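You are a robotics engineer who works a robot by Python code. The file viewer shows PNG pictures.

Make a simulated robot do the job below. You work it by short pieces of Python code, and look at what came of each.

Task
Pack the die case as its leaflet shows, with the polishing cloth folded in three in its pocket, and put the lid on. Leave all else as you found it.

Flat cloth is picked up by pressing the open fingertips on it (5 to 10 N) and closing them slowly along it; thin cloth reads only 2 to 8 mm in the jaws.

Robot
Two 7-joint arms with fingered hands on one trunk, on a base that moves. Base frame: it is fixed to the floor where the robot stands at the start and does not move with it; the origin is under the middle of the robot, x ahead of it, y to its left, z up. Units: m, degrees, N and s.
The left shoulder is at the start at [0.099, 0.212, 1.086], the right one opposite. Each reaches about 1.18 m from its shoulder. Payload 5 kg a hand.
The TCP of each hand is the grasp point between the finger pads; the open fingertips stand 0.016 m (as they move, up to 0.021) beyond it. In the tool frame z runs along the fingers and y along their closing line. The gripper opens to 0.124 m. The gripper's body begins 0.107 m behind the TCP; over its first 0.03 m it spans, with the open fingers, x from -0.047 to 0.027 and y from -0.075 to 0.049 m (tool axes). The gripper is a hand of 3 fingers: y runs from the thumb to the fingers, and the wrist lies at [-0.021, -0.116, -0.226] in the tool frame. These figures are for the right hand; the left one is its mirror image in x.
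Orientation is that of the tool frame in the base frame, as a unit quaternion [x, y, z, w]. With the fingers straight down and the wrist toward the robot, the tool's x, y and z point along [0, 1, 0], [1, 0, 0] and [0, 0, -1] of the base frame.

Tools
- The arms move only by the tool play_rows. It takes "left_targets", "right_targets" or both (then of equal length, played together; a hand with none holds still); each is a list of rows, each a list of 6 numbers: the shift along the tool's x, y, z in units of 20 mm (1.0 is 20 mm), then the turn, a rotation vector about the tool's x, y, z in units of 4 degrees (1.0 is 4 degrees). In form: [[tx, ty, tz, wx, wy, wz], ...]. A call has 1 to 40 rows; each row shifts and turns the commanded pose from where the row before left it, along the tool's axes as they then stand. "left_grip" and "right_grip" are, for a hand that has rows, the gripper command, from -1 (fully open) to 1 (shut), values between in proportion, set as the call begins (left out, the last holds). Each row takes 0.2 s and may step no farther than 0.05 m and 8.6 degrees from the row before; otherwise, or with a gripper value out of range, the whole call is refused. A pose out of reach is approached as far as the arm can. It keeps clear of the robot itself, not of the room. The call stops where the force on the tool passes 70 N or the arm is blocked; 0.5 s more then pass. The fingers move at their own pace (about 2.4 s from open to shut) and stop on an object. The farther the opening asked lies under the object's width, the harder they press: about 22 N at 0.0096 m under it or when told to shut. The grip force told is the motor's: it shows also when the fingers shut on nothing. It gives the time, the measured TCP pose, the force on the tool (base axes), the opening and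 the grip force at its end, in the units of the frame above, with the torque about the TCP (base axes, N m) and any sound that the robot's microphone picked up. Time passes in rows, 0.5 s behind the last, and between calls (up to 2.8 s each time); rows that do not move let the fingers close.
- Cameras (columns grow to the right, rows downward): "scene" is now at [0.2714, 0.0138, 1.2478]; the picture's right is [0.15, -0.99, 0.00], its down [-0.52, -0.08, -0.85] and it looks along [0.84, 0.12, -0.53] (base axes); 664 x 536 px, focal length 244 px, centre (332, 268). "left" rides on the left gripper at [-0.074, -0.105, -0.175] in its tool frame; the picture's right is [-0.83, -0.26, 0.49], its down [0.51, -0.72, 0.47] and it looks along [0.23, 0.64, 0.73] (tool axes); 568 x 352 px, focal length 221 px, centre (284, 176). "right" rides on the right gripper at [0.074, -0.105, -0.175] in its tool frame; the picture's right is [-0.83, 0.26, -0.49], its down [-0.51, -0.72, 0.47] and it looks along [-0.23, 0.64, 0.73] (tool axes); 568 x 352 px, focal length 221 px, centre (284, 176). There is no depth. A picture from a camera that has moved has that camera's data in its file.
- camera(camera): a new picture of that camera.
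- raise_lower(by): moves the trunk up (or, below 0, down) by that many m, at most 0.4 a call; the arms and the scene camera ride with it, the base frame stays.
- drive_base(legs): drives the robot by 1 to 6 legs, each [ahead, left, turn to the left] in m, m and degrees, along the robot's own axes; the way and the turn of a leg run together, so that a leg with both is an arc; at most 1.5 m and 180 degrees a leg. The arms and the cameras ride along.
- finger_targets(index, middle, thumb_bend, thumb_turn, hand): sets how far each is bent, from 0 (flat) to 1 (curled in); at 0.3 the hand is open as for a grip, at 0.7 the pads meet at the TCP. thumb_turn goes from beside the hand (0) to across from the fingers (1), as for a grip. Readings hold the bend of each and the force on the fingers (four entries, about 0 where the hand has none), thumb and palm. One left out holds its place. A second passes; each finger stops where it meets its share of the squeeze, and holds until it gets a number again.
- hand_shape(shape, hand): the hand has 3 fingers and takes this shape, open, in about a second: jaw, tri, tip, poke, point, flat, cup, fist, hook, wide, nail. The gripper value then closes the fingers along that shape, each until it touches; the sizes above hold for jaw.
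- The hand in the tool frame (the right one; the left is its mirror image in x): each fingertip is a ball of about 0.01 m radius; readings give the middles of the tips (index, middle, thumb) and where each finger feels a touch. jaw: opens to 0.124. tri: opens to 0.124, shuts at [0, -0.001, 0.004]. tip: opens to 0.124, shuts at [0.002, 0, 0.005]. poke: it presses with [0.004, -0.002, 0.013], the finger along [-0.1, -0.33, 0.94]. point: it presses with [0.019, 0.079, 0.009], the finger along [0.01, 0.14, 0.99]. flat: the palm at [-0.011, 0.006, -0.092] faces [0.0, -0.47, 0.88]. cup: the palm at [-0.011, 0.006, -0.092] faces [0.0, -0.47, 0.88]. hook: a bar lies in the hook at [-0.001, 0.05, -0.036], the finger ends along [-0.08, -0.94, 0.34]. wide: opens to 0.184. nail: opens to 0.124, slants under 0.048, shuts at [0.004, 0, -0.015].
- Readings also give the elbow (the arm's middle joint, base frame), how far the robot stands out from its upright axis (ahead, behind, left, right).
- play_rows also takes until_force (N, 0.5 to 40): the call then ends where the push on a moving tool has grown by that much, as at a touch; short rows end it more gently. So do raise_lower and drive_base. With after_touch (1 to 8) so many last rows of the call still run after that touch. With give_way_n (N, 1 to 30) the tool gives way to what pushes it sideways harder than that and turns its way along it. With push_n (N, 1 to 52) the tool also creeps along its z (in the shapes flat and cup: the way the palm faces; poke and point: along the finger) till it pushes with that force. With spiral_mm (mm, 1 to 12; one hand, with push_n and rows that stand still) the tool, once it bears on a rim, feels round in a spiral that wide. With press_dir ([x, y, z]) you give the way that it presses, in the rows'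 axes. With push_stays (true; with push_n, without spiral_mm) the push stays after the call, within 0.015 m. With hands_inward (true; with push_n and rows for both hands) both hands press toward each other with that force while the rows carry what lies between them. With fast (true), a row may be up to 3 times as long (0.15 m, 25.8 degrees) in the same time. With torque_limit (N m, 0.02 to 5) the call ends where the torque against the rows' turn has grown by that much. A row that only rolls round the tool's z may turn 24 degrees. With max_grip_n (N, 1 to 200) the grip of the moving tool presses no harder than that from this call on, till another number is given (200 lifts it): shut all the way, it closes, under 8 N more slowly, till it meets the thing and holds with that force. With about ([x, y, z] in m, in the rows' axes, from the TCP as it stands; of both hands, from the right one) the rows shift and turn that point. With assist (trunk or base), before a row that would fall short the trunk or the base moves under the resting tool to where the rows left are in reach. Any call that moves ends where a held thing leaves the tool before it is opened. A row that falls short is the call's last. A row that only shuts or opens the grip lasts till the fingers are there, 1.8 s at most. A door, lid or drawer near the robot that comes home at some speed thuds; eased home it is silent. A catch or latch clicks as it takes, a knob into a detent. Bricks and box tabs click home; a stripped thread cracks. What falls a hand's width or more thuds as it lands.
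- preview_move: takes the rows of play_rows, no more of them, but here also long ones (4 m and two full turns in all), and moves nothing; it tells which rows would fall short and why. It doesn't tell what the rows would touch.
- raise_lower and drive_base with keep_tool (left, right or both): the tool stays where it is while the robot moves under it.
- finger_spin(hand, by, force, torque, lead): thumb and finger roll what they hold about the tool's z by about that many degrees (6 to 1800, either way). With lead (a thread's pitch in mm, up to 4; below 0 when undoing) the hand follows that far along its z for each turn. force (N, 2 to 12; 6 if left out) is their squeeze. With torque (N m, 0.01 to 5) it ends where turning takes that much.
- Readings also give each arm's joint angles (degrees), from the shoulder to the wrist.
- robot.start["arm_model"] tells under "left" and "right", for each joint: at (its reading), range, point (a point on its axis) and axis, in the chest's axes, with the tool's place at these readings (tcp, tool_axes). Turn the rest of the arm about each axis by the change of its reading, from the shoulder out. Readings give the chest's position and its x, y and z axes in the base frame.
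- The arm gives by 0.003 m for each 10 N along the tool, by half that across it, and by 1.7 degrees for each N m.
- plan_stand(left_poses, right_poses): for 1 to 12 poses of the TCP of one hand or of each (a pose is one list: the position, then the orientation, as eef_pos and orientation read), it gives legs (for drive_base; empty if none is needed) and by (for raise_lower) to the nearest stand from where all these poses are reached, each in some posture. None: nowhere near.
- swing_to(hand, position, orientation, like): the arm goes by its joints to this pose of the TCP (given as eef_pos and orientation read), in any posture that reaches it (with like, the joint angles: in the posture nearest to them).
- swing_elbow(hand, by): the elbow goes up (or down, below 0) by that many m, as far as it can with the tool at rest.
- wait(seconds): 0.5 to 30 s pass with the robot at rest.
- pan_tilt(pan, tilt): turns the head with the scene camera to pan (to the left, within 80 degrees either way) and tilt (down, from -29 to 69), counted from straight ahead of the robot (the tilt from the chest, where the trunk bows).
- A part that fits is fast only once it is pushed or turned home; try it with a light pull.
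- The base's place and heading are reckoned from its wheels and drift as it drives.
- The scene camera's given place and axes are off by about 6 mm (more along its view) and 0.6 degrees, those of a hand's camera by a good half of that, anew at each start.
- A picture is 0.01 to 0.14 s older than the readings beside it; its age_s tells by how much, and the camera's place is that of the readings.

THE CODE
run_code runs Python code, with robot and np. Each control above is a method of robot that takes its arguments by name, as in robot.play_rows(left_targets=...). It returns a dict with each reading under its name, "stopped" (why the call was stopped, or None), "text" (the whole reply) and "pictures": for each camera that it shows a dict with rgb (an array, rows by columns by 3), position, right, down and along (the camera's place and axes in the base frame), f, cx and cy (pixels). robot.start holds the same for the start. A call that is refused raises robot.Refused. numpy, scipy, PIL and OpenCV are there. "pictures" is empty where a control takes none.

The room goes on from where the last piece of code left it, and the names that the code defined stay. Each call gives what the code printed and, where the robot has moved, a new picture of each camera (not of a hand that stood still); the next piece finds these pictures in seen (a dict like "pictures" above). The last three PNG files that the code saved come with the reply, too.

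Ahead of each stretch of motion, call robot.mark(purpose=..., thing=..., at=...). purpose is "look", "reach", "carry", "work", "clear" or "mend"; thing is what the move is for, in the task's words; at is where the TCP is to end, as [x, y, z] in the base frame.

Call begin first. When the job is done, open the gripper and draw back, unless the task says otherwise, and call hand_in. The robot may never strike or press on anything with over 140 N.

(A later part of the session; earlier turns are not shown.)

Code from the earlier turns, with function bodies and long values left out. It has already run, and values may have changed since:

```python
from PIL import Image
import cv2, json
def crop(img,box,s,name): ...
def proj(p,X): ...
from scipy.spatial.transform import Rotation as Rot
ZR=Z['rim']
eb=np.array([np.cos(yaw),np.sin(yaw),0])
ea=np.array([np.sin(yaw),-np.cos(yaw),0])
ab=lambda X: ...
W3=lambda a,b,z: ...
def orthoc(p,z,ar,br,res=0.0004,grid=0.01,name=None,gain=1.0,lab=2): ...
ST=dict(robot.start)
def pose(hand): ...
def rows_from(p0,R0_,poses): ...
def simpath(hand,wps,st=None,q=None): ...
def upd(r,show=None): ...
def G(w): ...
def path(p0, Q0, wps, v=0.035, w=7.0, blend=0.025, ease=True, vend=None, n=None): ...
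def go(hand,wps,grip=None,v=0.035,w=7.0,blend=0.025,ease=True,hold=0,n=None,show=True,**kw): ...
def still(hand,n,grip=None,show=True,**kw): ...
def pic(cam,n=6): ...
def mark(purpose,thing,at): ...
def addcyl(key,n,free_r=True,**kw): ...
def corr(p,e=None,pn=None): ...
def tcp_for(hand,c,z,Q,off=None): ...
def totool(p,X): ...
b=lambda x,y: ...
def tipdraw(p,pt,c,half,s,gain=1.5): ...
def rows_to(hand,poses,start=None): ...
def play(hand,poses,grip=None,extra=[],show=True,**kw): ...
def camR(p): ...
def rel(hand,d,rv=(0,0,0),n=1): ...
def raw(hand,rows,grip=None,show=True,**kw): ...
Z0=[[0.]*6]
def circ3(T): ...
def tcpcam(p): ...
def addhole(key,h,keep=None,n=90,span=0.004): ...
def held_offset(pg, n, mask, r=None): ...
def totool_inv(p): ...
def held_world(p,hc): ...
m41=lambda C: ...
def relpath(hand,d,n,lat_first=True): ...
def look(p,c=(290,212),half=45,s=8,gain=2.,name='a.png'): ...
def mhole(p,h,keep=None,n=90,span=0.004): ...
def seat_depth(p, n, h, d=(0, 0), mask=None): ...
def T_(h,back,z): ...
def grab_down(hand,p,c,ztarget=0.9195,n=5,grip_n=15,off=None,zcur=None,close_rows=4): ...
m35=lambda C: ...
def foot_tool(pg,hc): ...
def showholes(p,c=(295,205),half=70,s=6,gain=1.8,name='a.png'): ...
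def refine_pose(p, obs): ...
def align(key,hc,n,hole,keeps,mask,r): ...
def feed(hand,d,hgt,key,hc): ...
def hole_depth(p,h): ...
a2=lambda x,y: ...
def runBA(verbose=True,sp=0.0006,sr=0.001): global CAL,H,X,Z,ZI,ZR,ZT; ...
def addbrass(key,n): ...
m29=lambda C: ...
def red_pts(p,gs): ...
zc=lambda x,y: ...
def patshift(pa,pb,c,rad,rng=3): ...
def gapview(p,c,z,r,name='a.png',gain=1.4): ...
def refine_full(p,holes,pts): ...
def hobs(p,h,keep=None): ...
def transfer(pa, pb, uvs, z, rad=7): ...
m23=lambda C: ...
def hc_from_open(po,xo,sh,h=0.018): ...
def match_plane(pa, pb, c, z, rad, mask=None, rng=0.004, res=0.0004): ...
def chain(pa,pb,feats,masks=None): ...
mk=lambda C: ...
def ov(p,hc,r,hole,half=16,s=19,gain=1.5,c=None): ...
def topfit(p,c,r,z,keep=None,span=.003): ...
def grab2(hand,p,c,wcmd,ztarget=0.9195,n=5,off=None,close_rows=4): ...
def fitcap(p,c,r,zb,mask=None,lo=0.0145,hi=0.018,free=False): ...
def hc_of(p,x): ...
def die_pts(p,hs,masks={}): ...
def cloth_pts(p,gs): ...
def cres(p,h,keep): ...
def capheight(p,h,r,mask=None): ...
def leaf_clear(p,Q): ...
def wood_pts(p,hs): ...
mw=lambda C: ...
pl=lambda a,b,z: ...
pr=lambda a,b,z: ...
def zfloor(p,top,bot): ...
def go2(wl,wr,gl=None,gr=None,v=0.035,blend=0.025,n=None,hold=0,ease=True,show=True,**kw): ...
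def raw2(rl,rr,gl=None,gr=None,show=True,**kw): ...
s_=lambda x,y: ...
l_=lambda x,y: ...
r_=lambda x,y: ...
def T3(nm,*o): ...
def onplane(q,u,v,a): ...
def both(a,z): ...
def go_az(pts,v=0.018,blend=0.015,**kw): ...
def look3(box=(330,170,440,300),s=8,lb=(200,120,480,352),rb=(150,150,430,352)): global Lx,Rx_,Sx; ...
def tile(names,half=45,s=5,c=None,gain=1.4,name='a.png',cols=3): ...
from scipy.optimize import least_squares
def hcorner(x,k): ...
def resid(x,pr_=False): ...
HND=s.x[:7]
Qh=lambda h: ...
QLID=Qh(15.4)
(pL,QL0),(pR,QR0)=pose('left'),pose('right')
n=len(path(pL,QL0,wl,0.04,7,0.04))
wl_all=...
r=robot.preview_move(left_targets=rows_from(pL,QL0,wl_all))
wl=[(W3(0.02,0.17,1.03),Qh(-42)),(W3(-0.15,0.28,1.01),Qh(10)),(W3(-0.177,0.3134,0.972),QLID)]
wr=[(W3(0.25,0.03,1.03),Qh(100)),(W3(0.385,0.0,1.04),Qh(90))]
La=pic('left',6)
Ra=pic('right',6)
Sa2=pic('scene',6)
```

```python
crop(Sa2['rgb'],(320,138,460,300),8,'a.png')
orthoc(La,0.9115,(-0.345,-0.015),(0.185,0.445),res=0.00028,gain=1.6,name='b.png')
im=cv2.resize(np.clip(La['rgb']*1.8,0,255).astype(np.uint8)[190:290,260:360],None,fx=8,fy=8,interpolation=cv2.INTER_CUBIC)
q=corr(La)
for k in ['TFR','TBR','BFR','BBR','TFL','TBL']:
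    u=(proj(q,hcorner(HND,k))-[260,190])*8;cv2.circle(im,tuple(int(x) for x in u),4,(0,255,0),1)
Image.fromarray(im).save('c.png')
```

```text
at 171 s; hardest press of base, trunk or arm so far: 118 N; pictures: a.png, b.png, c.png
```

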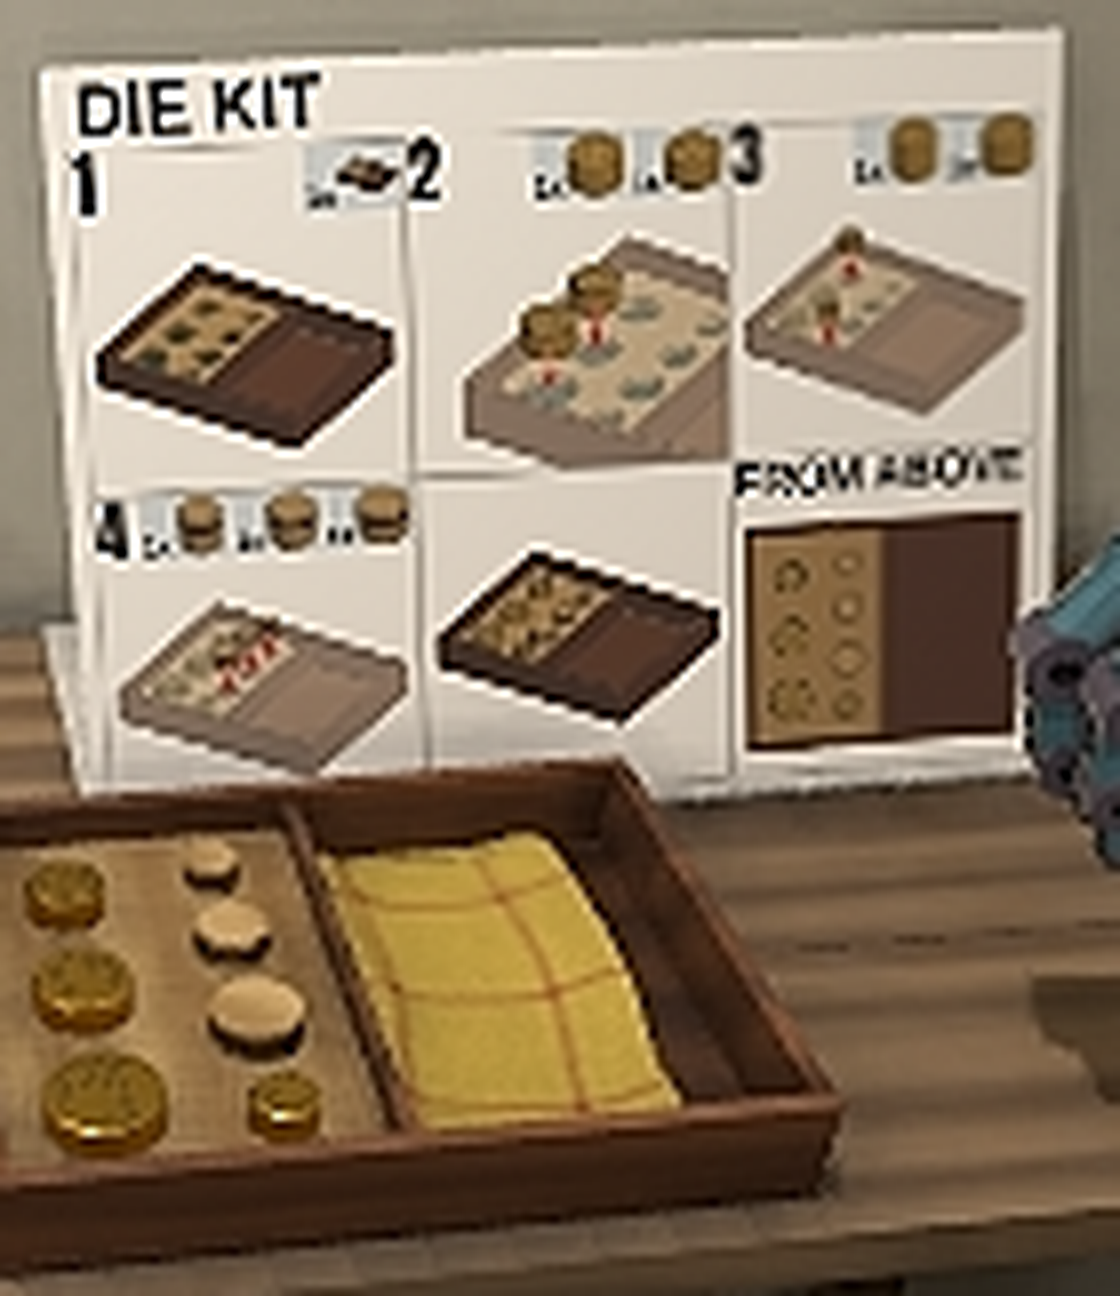

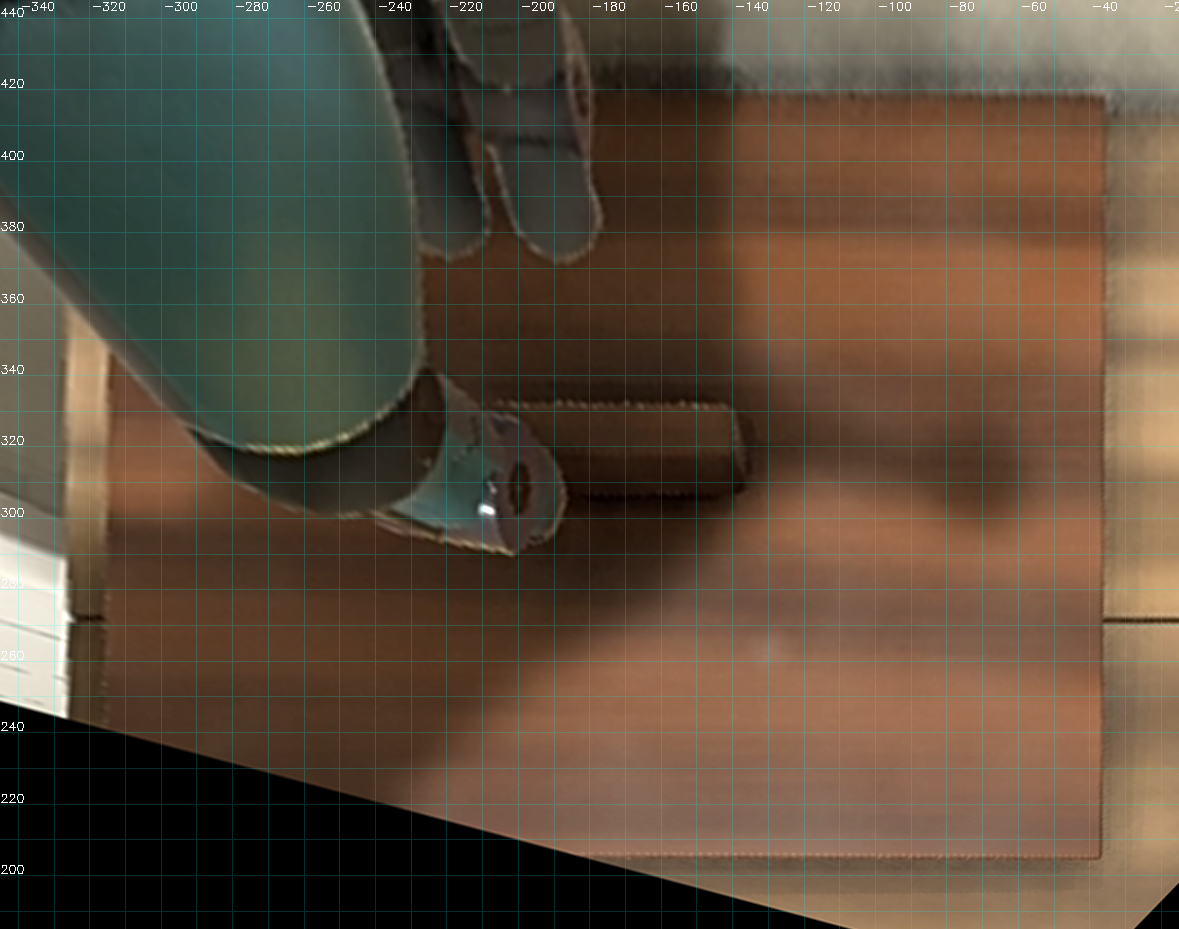

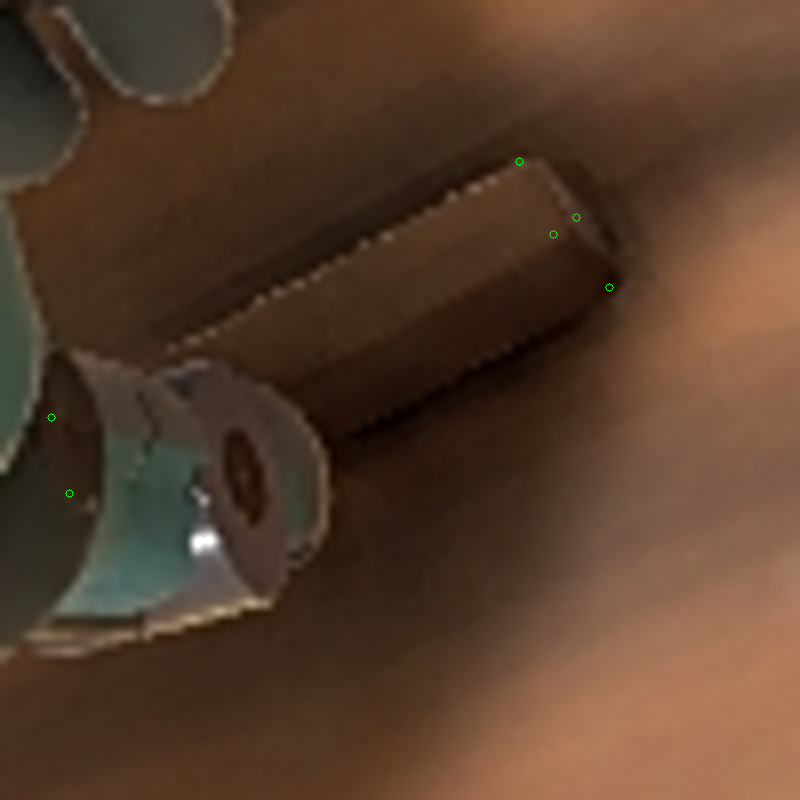

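```python
tgt=W3(-0.1752,0.3128,0.9305)
mark('reach','lid',tgt)
go('left',[(tgt,Qh(15.3))],v=0.012,until_force=5)
Lb=pic('left',4)
r=raw('left',Z0*5,grip=1,max_grip_n=22)
Lb2=pic('left',6)
orthoc(Lb2,0.9115,(-0.345,-0.015),(0.185,0.445),res=0.00028,gain=1.6,name='b.png')
crop(np.clip(Lb2['rgb']*1.8,0,255).astype(np.uint8),(220,150,380,290),7,'a.png')
```

```text
left t 173.1 pos [0.9146 0.3611 0.9326] ab [-0.1741  0.313 ] head 15.2 z [-0.006  0.002 -1.   ] F [0.7, 0.2, -0.4] M [-0.04, -0.01, -0.02] w 0.0358 gf 0.1
   q [108.4, 50.2, -79.5, 83.2, 54.2, -67.3, 53.0] elbow [0.4073, 0.5571, 1.1539] ff [0.0, 0.1, 0.1, 0.1, 0.1, 0.0] tips [[-0.0077, 0.029, 0.0046], [0.0157, 0.0299, 0.0055], [0.0, -0.0299, 0.0045]]
    ["left joints allow a turn about the tool's z of: [110.0, -120.0]", 'hardest press of base, trunk or arm so far: 118 N', 'stops so far: 1']
left t 175.1 pos [0.9138 0.3612 0.9315] ab [-0.1744  0.3122] head 15.2 z [-0.006 -0.001 -1.   ] F [-1.2, -0.8, -0.5] M [-0.02, -0.03, -0.02] w 0.0076 gf 21.8
   q [108.4, 50.2, -79.5, 83.3, 54.2, -67.3, 53.1] elbow [0.4073, 0.5571, 1.1539] ff [14.6, 5.9, 0.1, 0.0, 21.3, 0.0] tips [[-0.0082, 0.0127, 0.0045], [0.0164, 0.0128, 0.005], [0.0001, -0.016, 0.0037]]
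    ['left_mean force: [-0.09, -0.05, 0.07]', 'left_touch: [[-0.0083, 0.0051, 0.0048], [0.0151, 0.0056, 0.0047], [-0.0003, -0.0085, 0.004]]', 'right_mean force: [-0.01, -0.11, -0.11]', "left joints allow a turn about the tool's z of: [110.0, -120.0]", 'hardest press of base, trunk or arm so far: 118 N', 'stops so far: 1']
at 175 s; hardest press of base, trunk or arm so far: 118 N; pictures: scene, left, b.png, a.png
```

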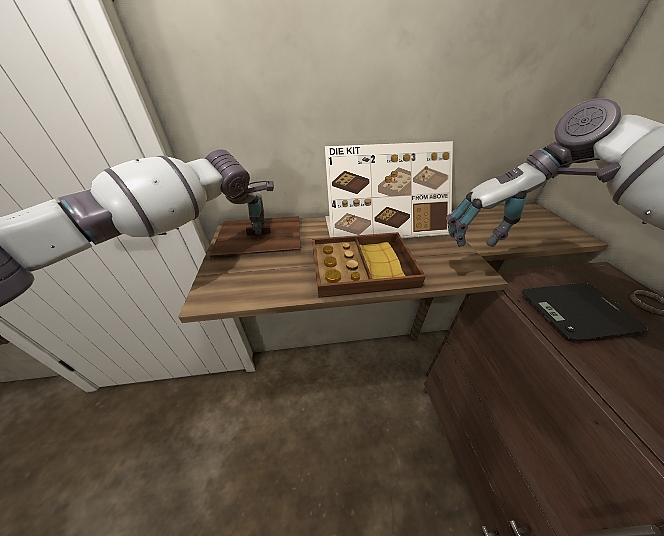

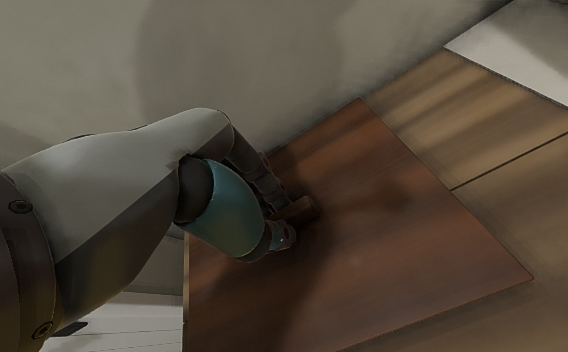

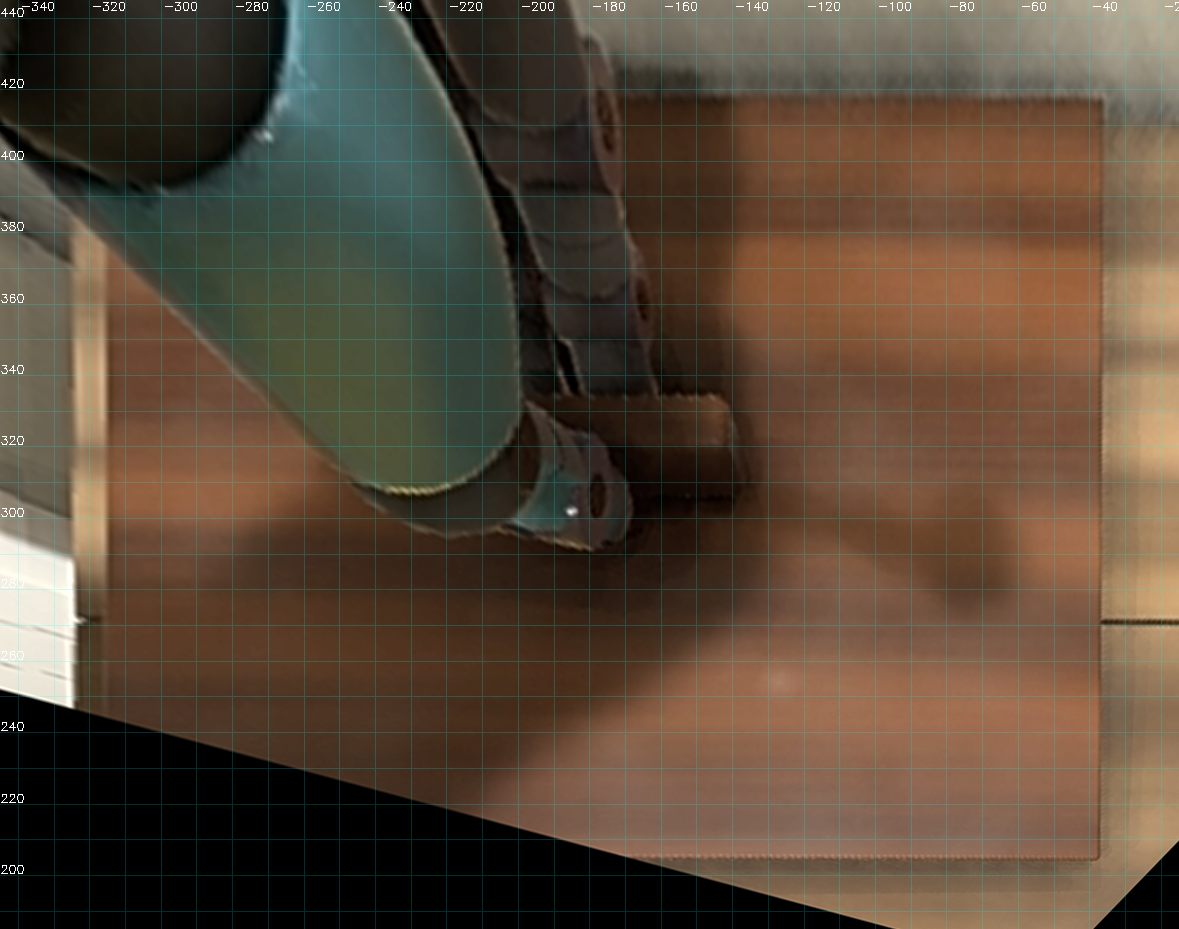

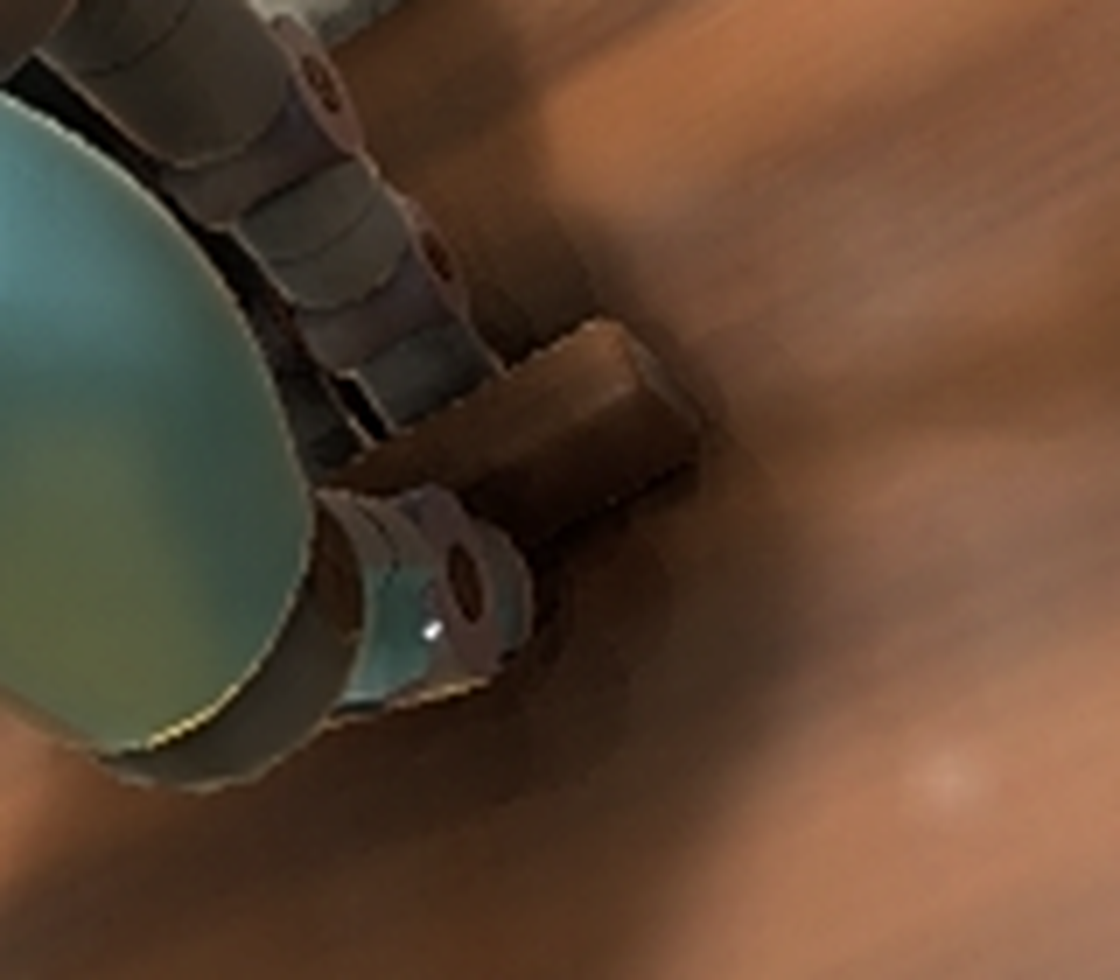

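```python
mark('carry','lid',W3(0.1425,0.102,0.965))
Q=pose('left')[1]
go('left',[(W3(-0.1744,0.309,0.952),Qh(15.3)),(W3(-0.172,0.275,0.99),Qh(15.3)),(W3(-0.15,0.17,1.0),Qh(15.3))],v=0.022,blend=0.02,hold=2)
Lc2=pic('left',6);Rc2=pic('right',4);Sc2=pic('scene',4)
crop(np.clip(Lc2['rgb']*1.3,0,255).astype(np.uint8),(0,0,568,352),2,'a.png')
crop(Sc2['rgb'],(180,170,340,290),7,'b.png')
crop(np.clip(Rc2['rgb']*1.3,0,255).astype(np.uint8),(240,10,400,150),7,'c.png')
```

```text
left t 177.8 pos [0.7857 0.2991 0.9989] ab [-0.1486  0.1722] head 15.5 z [-0.     0.003 -1.   ] F [-0.3, -0.4, -3.2] M [0.0, -0.01, -0.02] w 0.0074 gf 21.9
   q [111.3, 58.4, -78.1, 108.8, 53.9, -80.6, 66.4] elbow [0.3591, 0.5993, 1.1794] ff [14.1, 6.4, 0.0, 0.1, 20.5, 0.0] tips [[-0.0082, 0.0127, 0.0045], [0.0164, 0.0128, 0.005], [0.0001, -0.016, 0.0037]]
    ['left_mean force: [0.11, -0.1, -3.43]', 'left_touch: [[-0.0075, 0.0061, 0.0062], [0.0161, 0.0053, 0.0033], [-0.0002, -0.0078, 0.0036]]', 'right_mean force: [0.01, -0.26, 0.06]', "left joints allow a turn about the tool's z of: [220.0, -120.0]", 'hardest press of base, trunk or arm so far: 118 N', 'stops so far: 1']
at 178 s; hardest press of base, trunk or arm so far: 118 N; pictures: scene, left, a.png, b.png, c.png
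```

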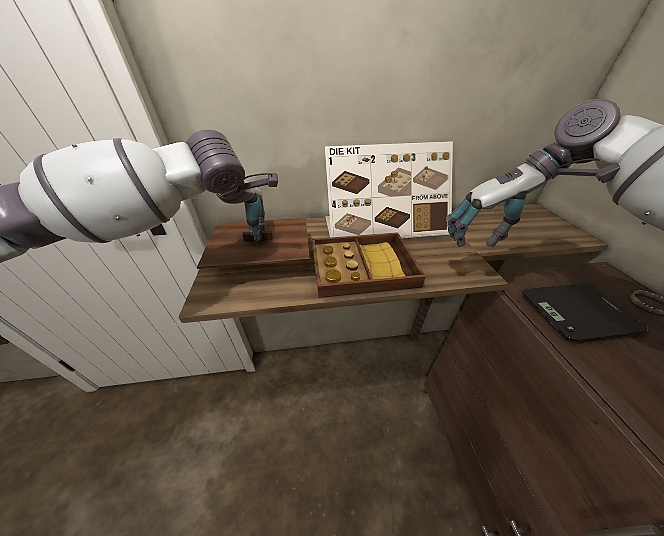

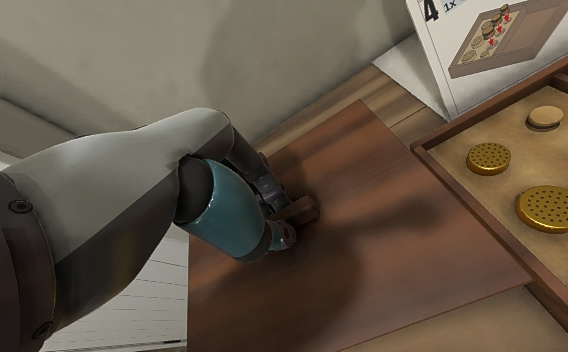

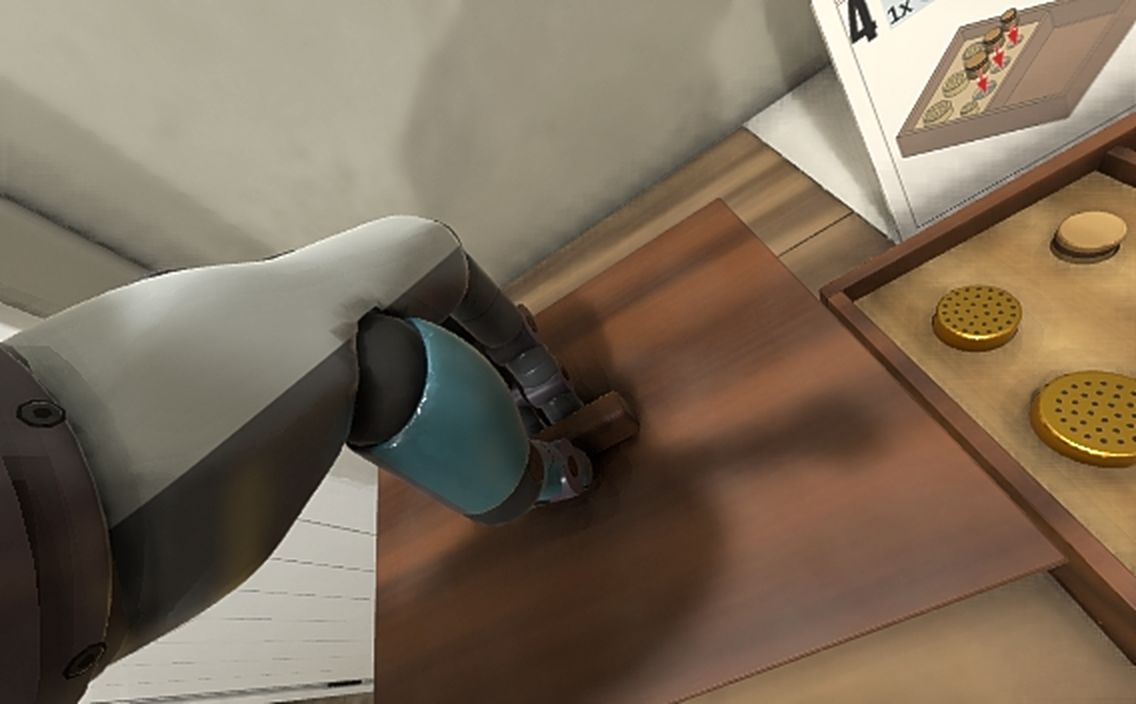

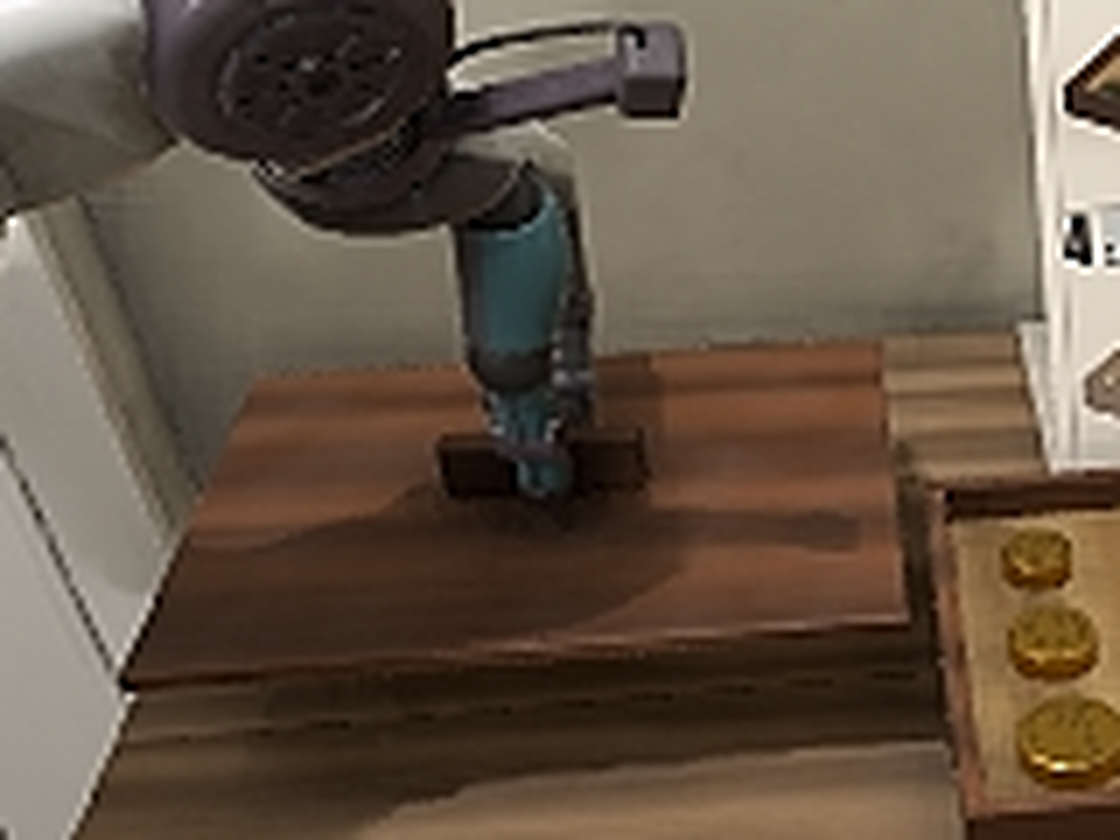

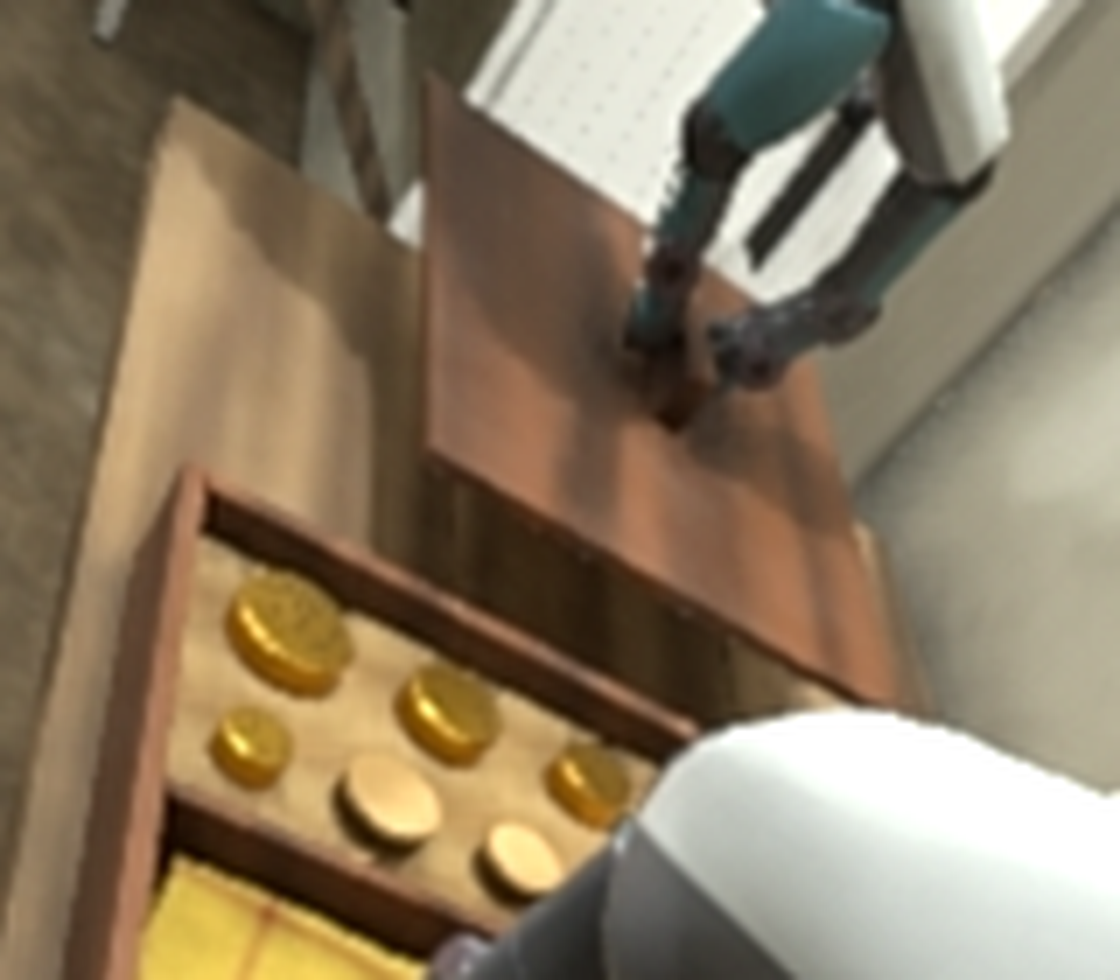

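```python
from scipy.ndimage import map_coordinates, gaussian_filter
def edge_pts(p,q,A,B,t0,t1,n=25,rng=4,sig=0.7,sign=None):
    img=gaussian_filter(p['rgb'].astype(float),(sig,sig,0));out=[]
    ua,ub=proj(q,A+(B-A)*t0),proj(q,A+(B-A)*t1);d=(ub-ua)/np.linalg.norm(ub-ua);nrm=np.array([-d[1],d[0]])
    s=np.arange(-rng,rng+.01,0.1);h,w=img.shape[:2]
    for t in np.linspace(0,1,n):
        u=ua+(ub-ua)*t
        if not(4<u[0]<w-4 and 4<u[1]<h-4): continue
        prof=0
        for k in(-2,-1,0,1,2):
            P=u+k*d+s[:,None]*nrm-.5
            prof=prof+np.stack([map_coordinates(img[...,c],[P[:,1],P[:,0]],order=3,mode='nearest',prefilter=False) for c in range(3)],1)
        g=np.linalg.norm(np.gradient(prof,axis=0),axis=1);i=np.argmax(g)
        if 0<i<len(s)-1: out.append(u+s[i]*nrm)
    return np.array(out)
LW,LD=0.2805,0.215
Ecase=np.stack([ea,eb,[0,0,1.]],1)
def lidc(x,dz=0):
    c=W3(*x[:3]);Rm=Ecase@Rot.from_rotvec(x[3:6]).as_matrix()
    return {k:c+Rm@[sx*LW/2,sy*LD/2,dz] for k,(sx,sy) in dict(FL=(-1,-1),FR=(1,-1),BR=(1,1),BL=(-1,1)).items()}
def linedist(q,A,B,pts):
    ua,ub=proj(q,A),proj(q,B);d=(ub-ua)/np.linalg.norm(ub-ua);return (pts-ua)@np.array([-d[1],d[0]])
EDG=[('FL','FR',0.45,0.98),('FR','BR',0.03,0.97),('BR','BL',0.02,0.40),('BL','FL',0.55,0.9)]
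def fitlid(p,x0,q=None,edges=EDG,free=(0,1,2,3,4,5),name=None,rngs=(4,2)):
    q=q or corr(p);x=np.array(x0,float);free=list(free)
    for rng in rngs:
        C=lidc(x);E=[(a,b,edge_pts(p,q,C[a],C[b],t0,t1,rng=rng)) for a,b,t0,t1 in edges]
        def f(y):
            xx=x.copy();xx[free]=y;C=lidc(xx);return np.concatenate([linedist(q,C[a],C[b],P) for a,b,P in E if len(P)])
        s=least_squares(f,x[free],loss='soft_l1',f_scale=0.3,x_scale=0.001);x[free]=s.x
    print('lid',x[:3].round(4),np.degrees(x[3:]).round(2),'rms',np.sqrt(np.mean(s.fun**2)).round(2),[len(e[2]) for e in E])
    if name:
        im=cv2.resize(np.clip(p['rgb']*1.5,0,255).astype(np.uint8)[60:352,160:568],None,fx=3,fy=3,interpolation=cv2.INTER_CUBIC)
        for a,b,P in E:
            for u in P: cv2.circle(im,tuple(int(round(v)) for v in (u-[160,60])*3-.5),1,(0,255,0),-1)
        Image.fromarray(im).save(name)
    return x
xa=fitlid(La,[-0.176,0.312,0.9097,0,0,-0.004])
xb=fitlid(Lb2,[-0.176,0.312,0.9097,0,0,-0.004],name='a.png')
xc=fitlid(Lc2,[-0.150,0.171,0.977,0,0,0],name='b.png',rngs=(6,3,2))
for p,x in((Lb2,xb),(Lc2,xc)):
    t,Qt=tcpcam(p)[:2];print(ab(t),t[2].round(4),'lid in tool',Qt.inv().apply(W3(*x[:3])-t).round(4),np.degrees((Rot.from_matrix(Ecase).inv()*Qt*Qh(15.4).inv()*Rot.from_matrix(Ecase)).as_rotvec()).round(2))
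```

```text
lid [-0.1758  0.3131  0.9105] [ 0.11  0.26 -0.26] rms 0.41 [22, 25, 22, 16]
lid [-0.176   0.3126  0.9099] [ 0.37  0.44 -0.12] rms 0.49 [21, 25, 25, 17]
lid [-0.1523  0.1717  0.9773] [-0.04  0.82 -0.02] rms 0.39 [16, 25, 25, 17]
[-0.1731  0.3131] 0.9307 lid in tool [ 0.0028 -0.0004  0.0208] [-0.38  0.11 -0.32]
[-0.1491  0.1718] 0.9984 lid in tool [ 0.0032 -0.0001  0.021 ] [-0.1   0.03  0.06]
at 178 s; hardest press of base, trunk or arm so far: 118 N; pictures: a.png, b.png
```

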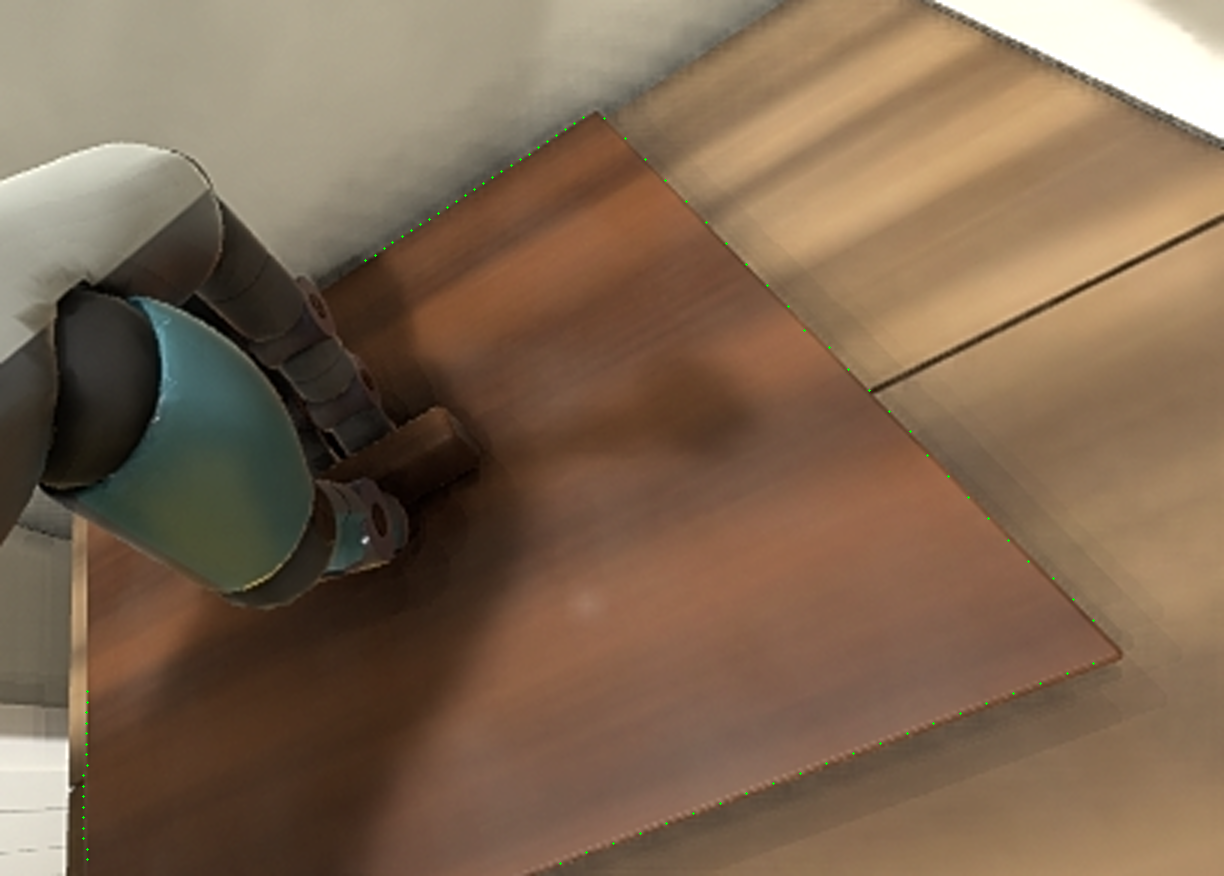

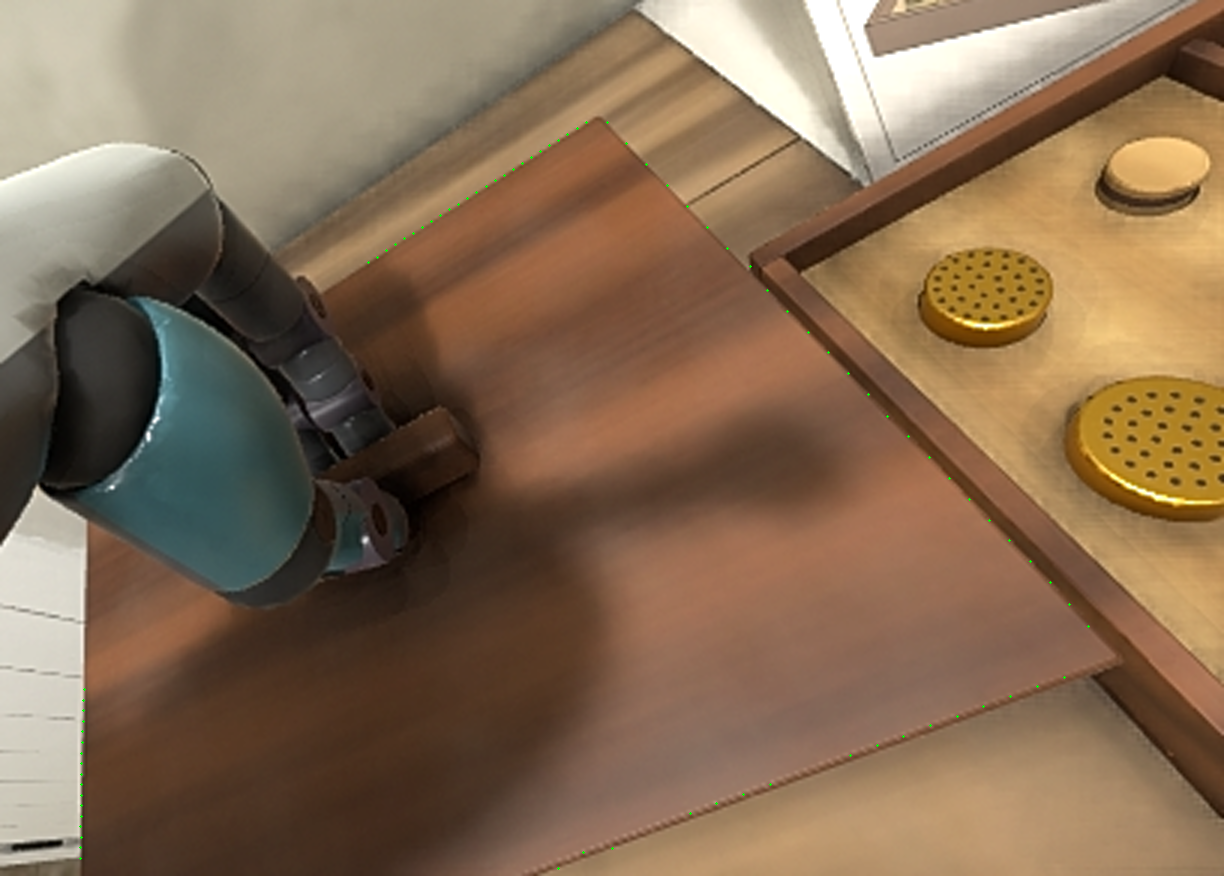

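```python
orthoc(Lc2,ZR,(-0.02,0.16),(0.04,0.23),res=0.0002,gain=1.6,name='a.png')
orthoc(Rc2,ZR,(-0.02,0.30),(-0.03,0.23),res=0.0003,gain=1.3,name='b.png')
CASE=[0.14175,0.1015,ZR,0,0,0]
EC=[('FL','FR',0.03,0.97),('FR','BR',0.03,0.97),('BR','BL',0.02,0.98),('BL','FL',0.03,0.97)]
orthoc(Sc2,ZR,(-0.02,0.30),(-0.03,0.23),res=0.0003,gain=1.3,name='c.png')
```

```text
at 178 s; hardest press of base, trunk or arm so far: 118 N; pictures: a.png, b.png, c.png
```

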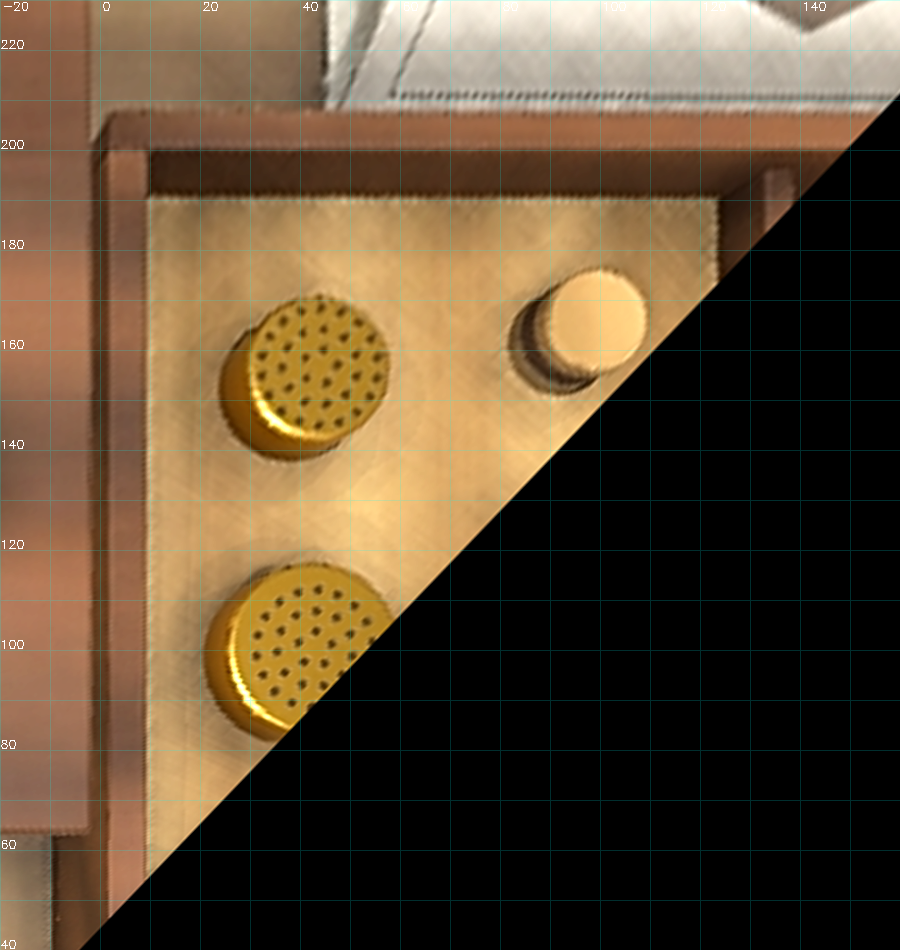

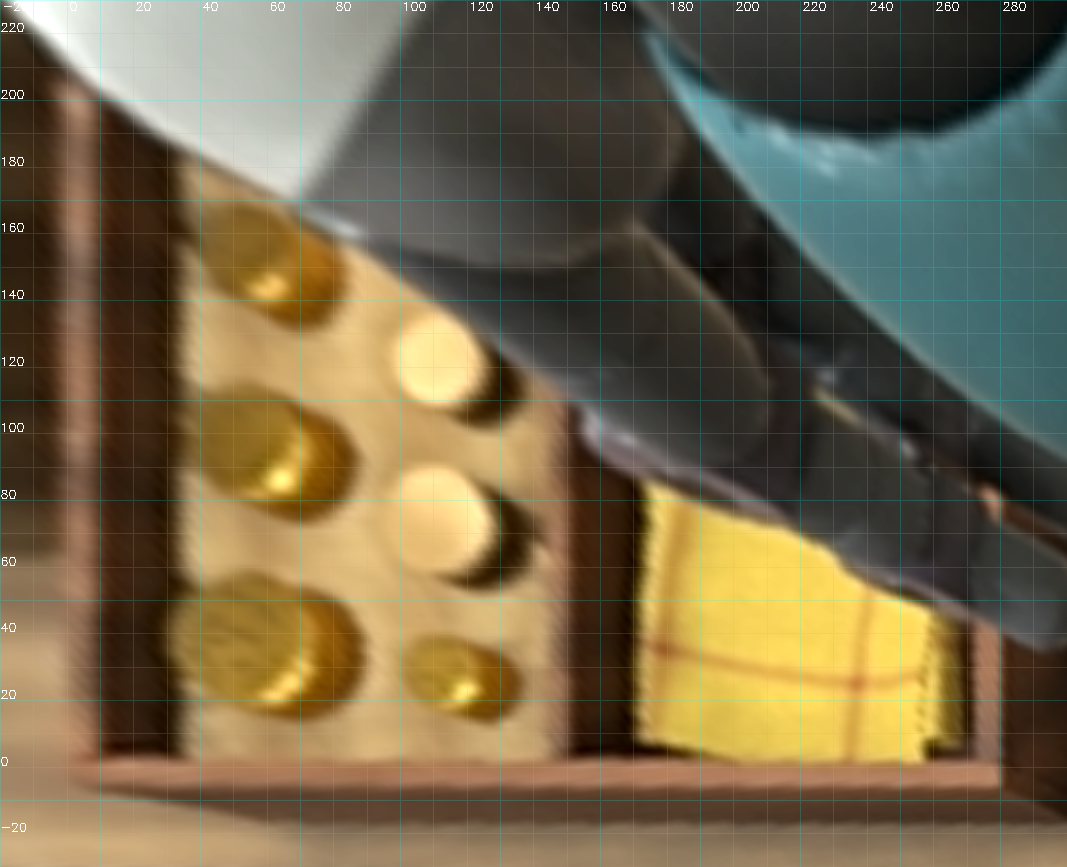

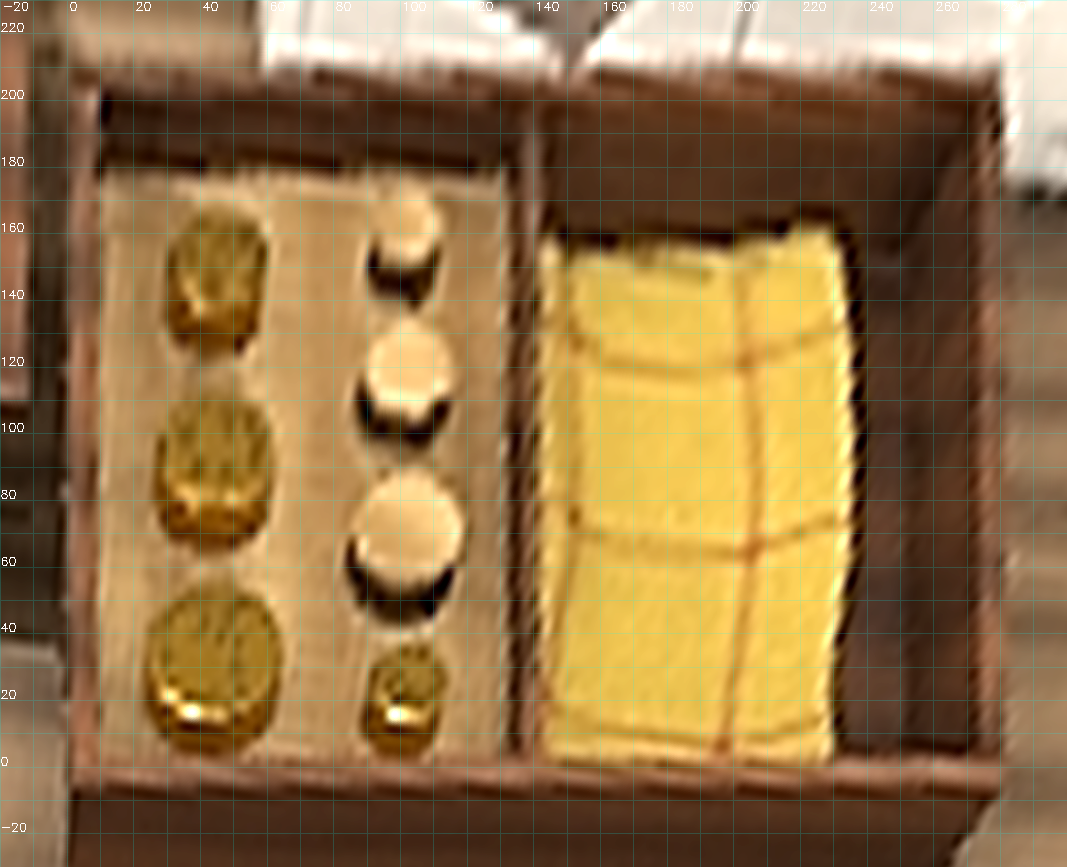

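```python
Rc_=Rot.from_matrix(Ecase)
QP=Rc_*Rot.from_rotvec(np.radians([0.2,-0.45,0]))*Rc_.inv()*Qh(15.45)
mark('carry','lid',W3(0.1443,0.101,0.9675))
go('left',[(W3(-0.09,0.115,1.0),Qh(15.45)),(W3(0.12,0.101,0.998),QP),(W3(0.1443,0.101,0.991),QP),(W3(0.1443,0.101,0.982),QP)],v=0.028,blend=0.02,hold=1)
Ld2=pic('left',8);Rd2=pic('right',8);Sd2=pic('scene',6)
xd=fitlid(Ld2,[0.1413,0.101,0.961,0,0.005,0],name='a.png',rngs=(3,2))
crop(np.clip(Rd2['rgb']*1.4,0,255).astype(np.uint8),(225,55,345,215),7,'b.png')
crop(Sd2['rgb'],(300,215,440,305),9,'c.png')
```

```text
left t 181.4 pos [ 0.7944 -0.0021  0.9827] ab [0.1441 0.1006] head 15.7 z [ 0.005 -0.006 -1.   ] F [0.3, 0.8, -2.5] M [-0.01, -0.01, -0.02] w 0.0074 gf 22.0
   q [112.9, 27.4, -82.3, 101.4, 48.0, -93.7, 86.0] elbow [0.515, 0.3991, 1.1684] ff [14.0, 6.5, 0.0, 0.2, 20.5, 0.1] tips [[-0.0082, 0.0127, 0.0045], [0.0163, 0.0134, 0.0041], [0.0001, -0.016, 0.0037]]
    ['left_touch: [[-0.008, 0.006, 0.0052], [0.0159, 0.006, 0.0037], [0.0001, -0.0083, 0.0046]]', "left joints allow a turn about the tool's z of: [230.0, -100.0]", 'hardest press of base, trunk or arm so far: 118 N', 'stops so far: 1']
lid [0.1407 0.1013 0.962 ] [-0.07  0.07 -0.09] rms 0.3 [17, 25, 25, 17]
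at 181 s; hardest press of base, trunk or arm so far: 118 N; pictures: scene, left, a.png, b.png, c.png
```

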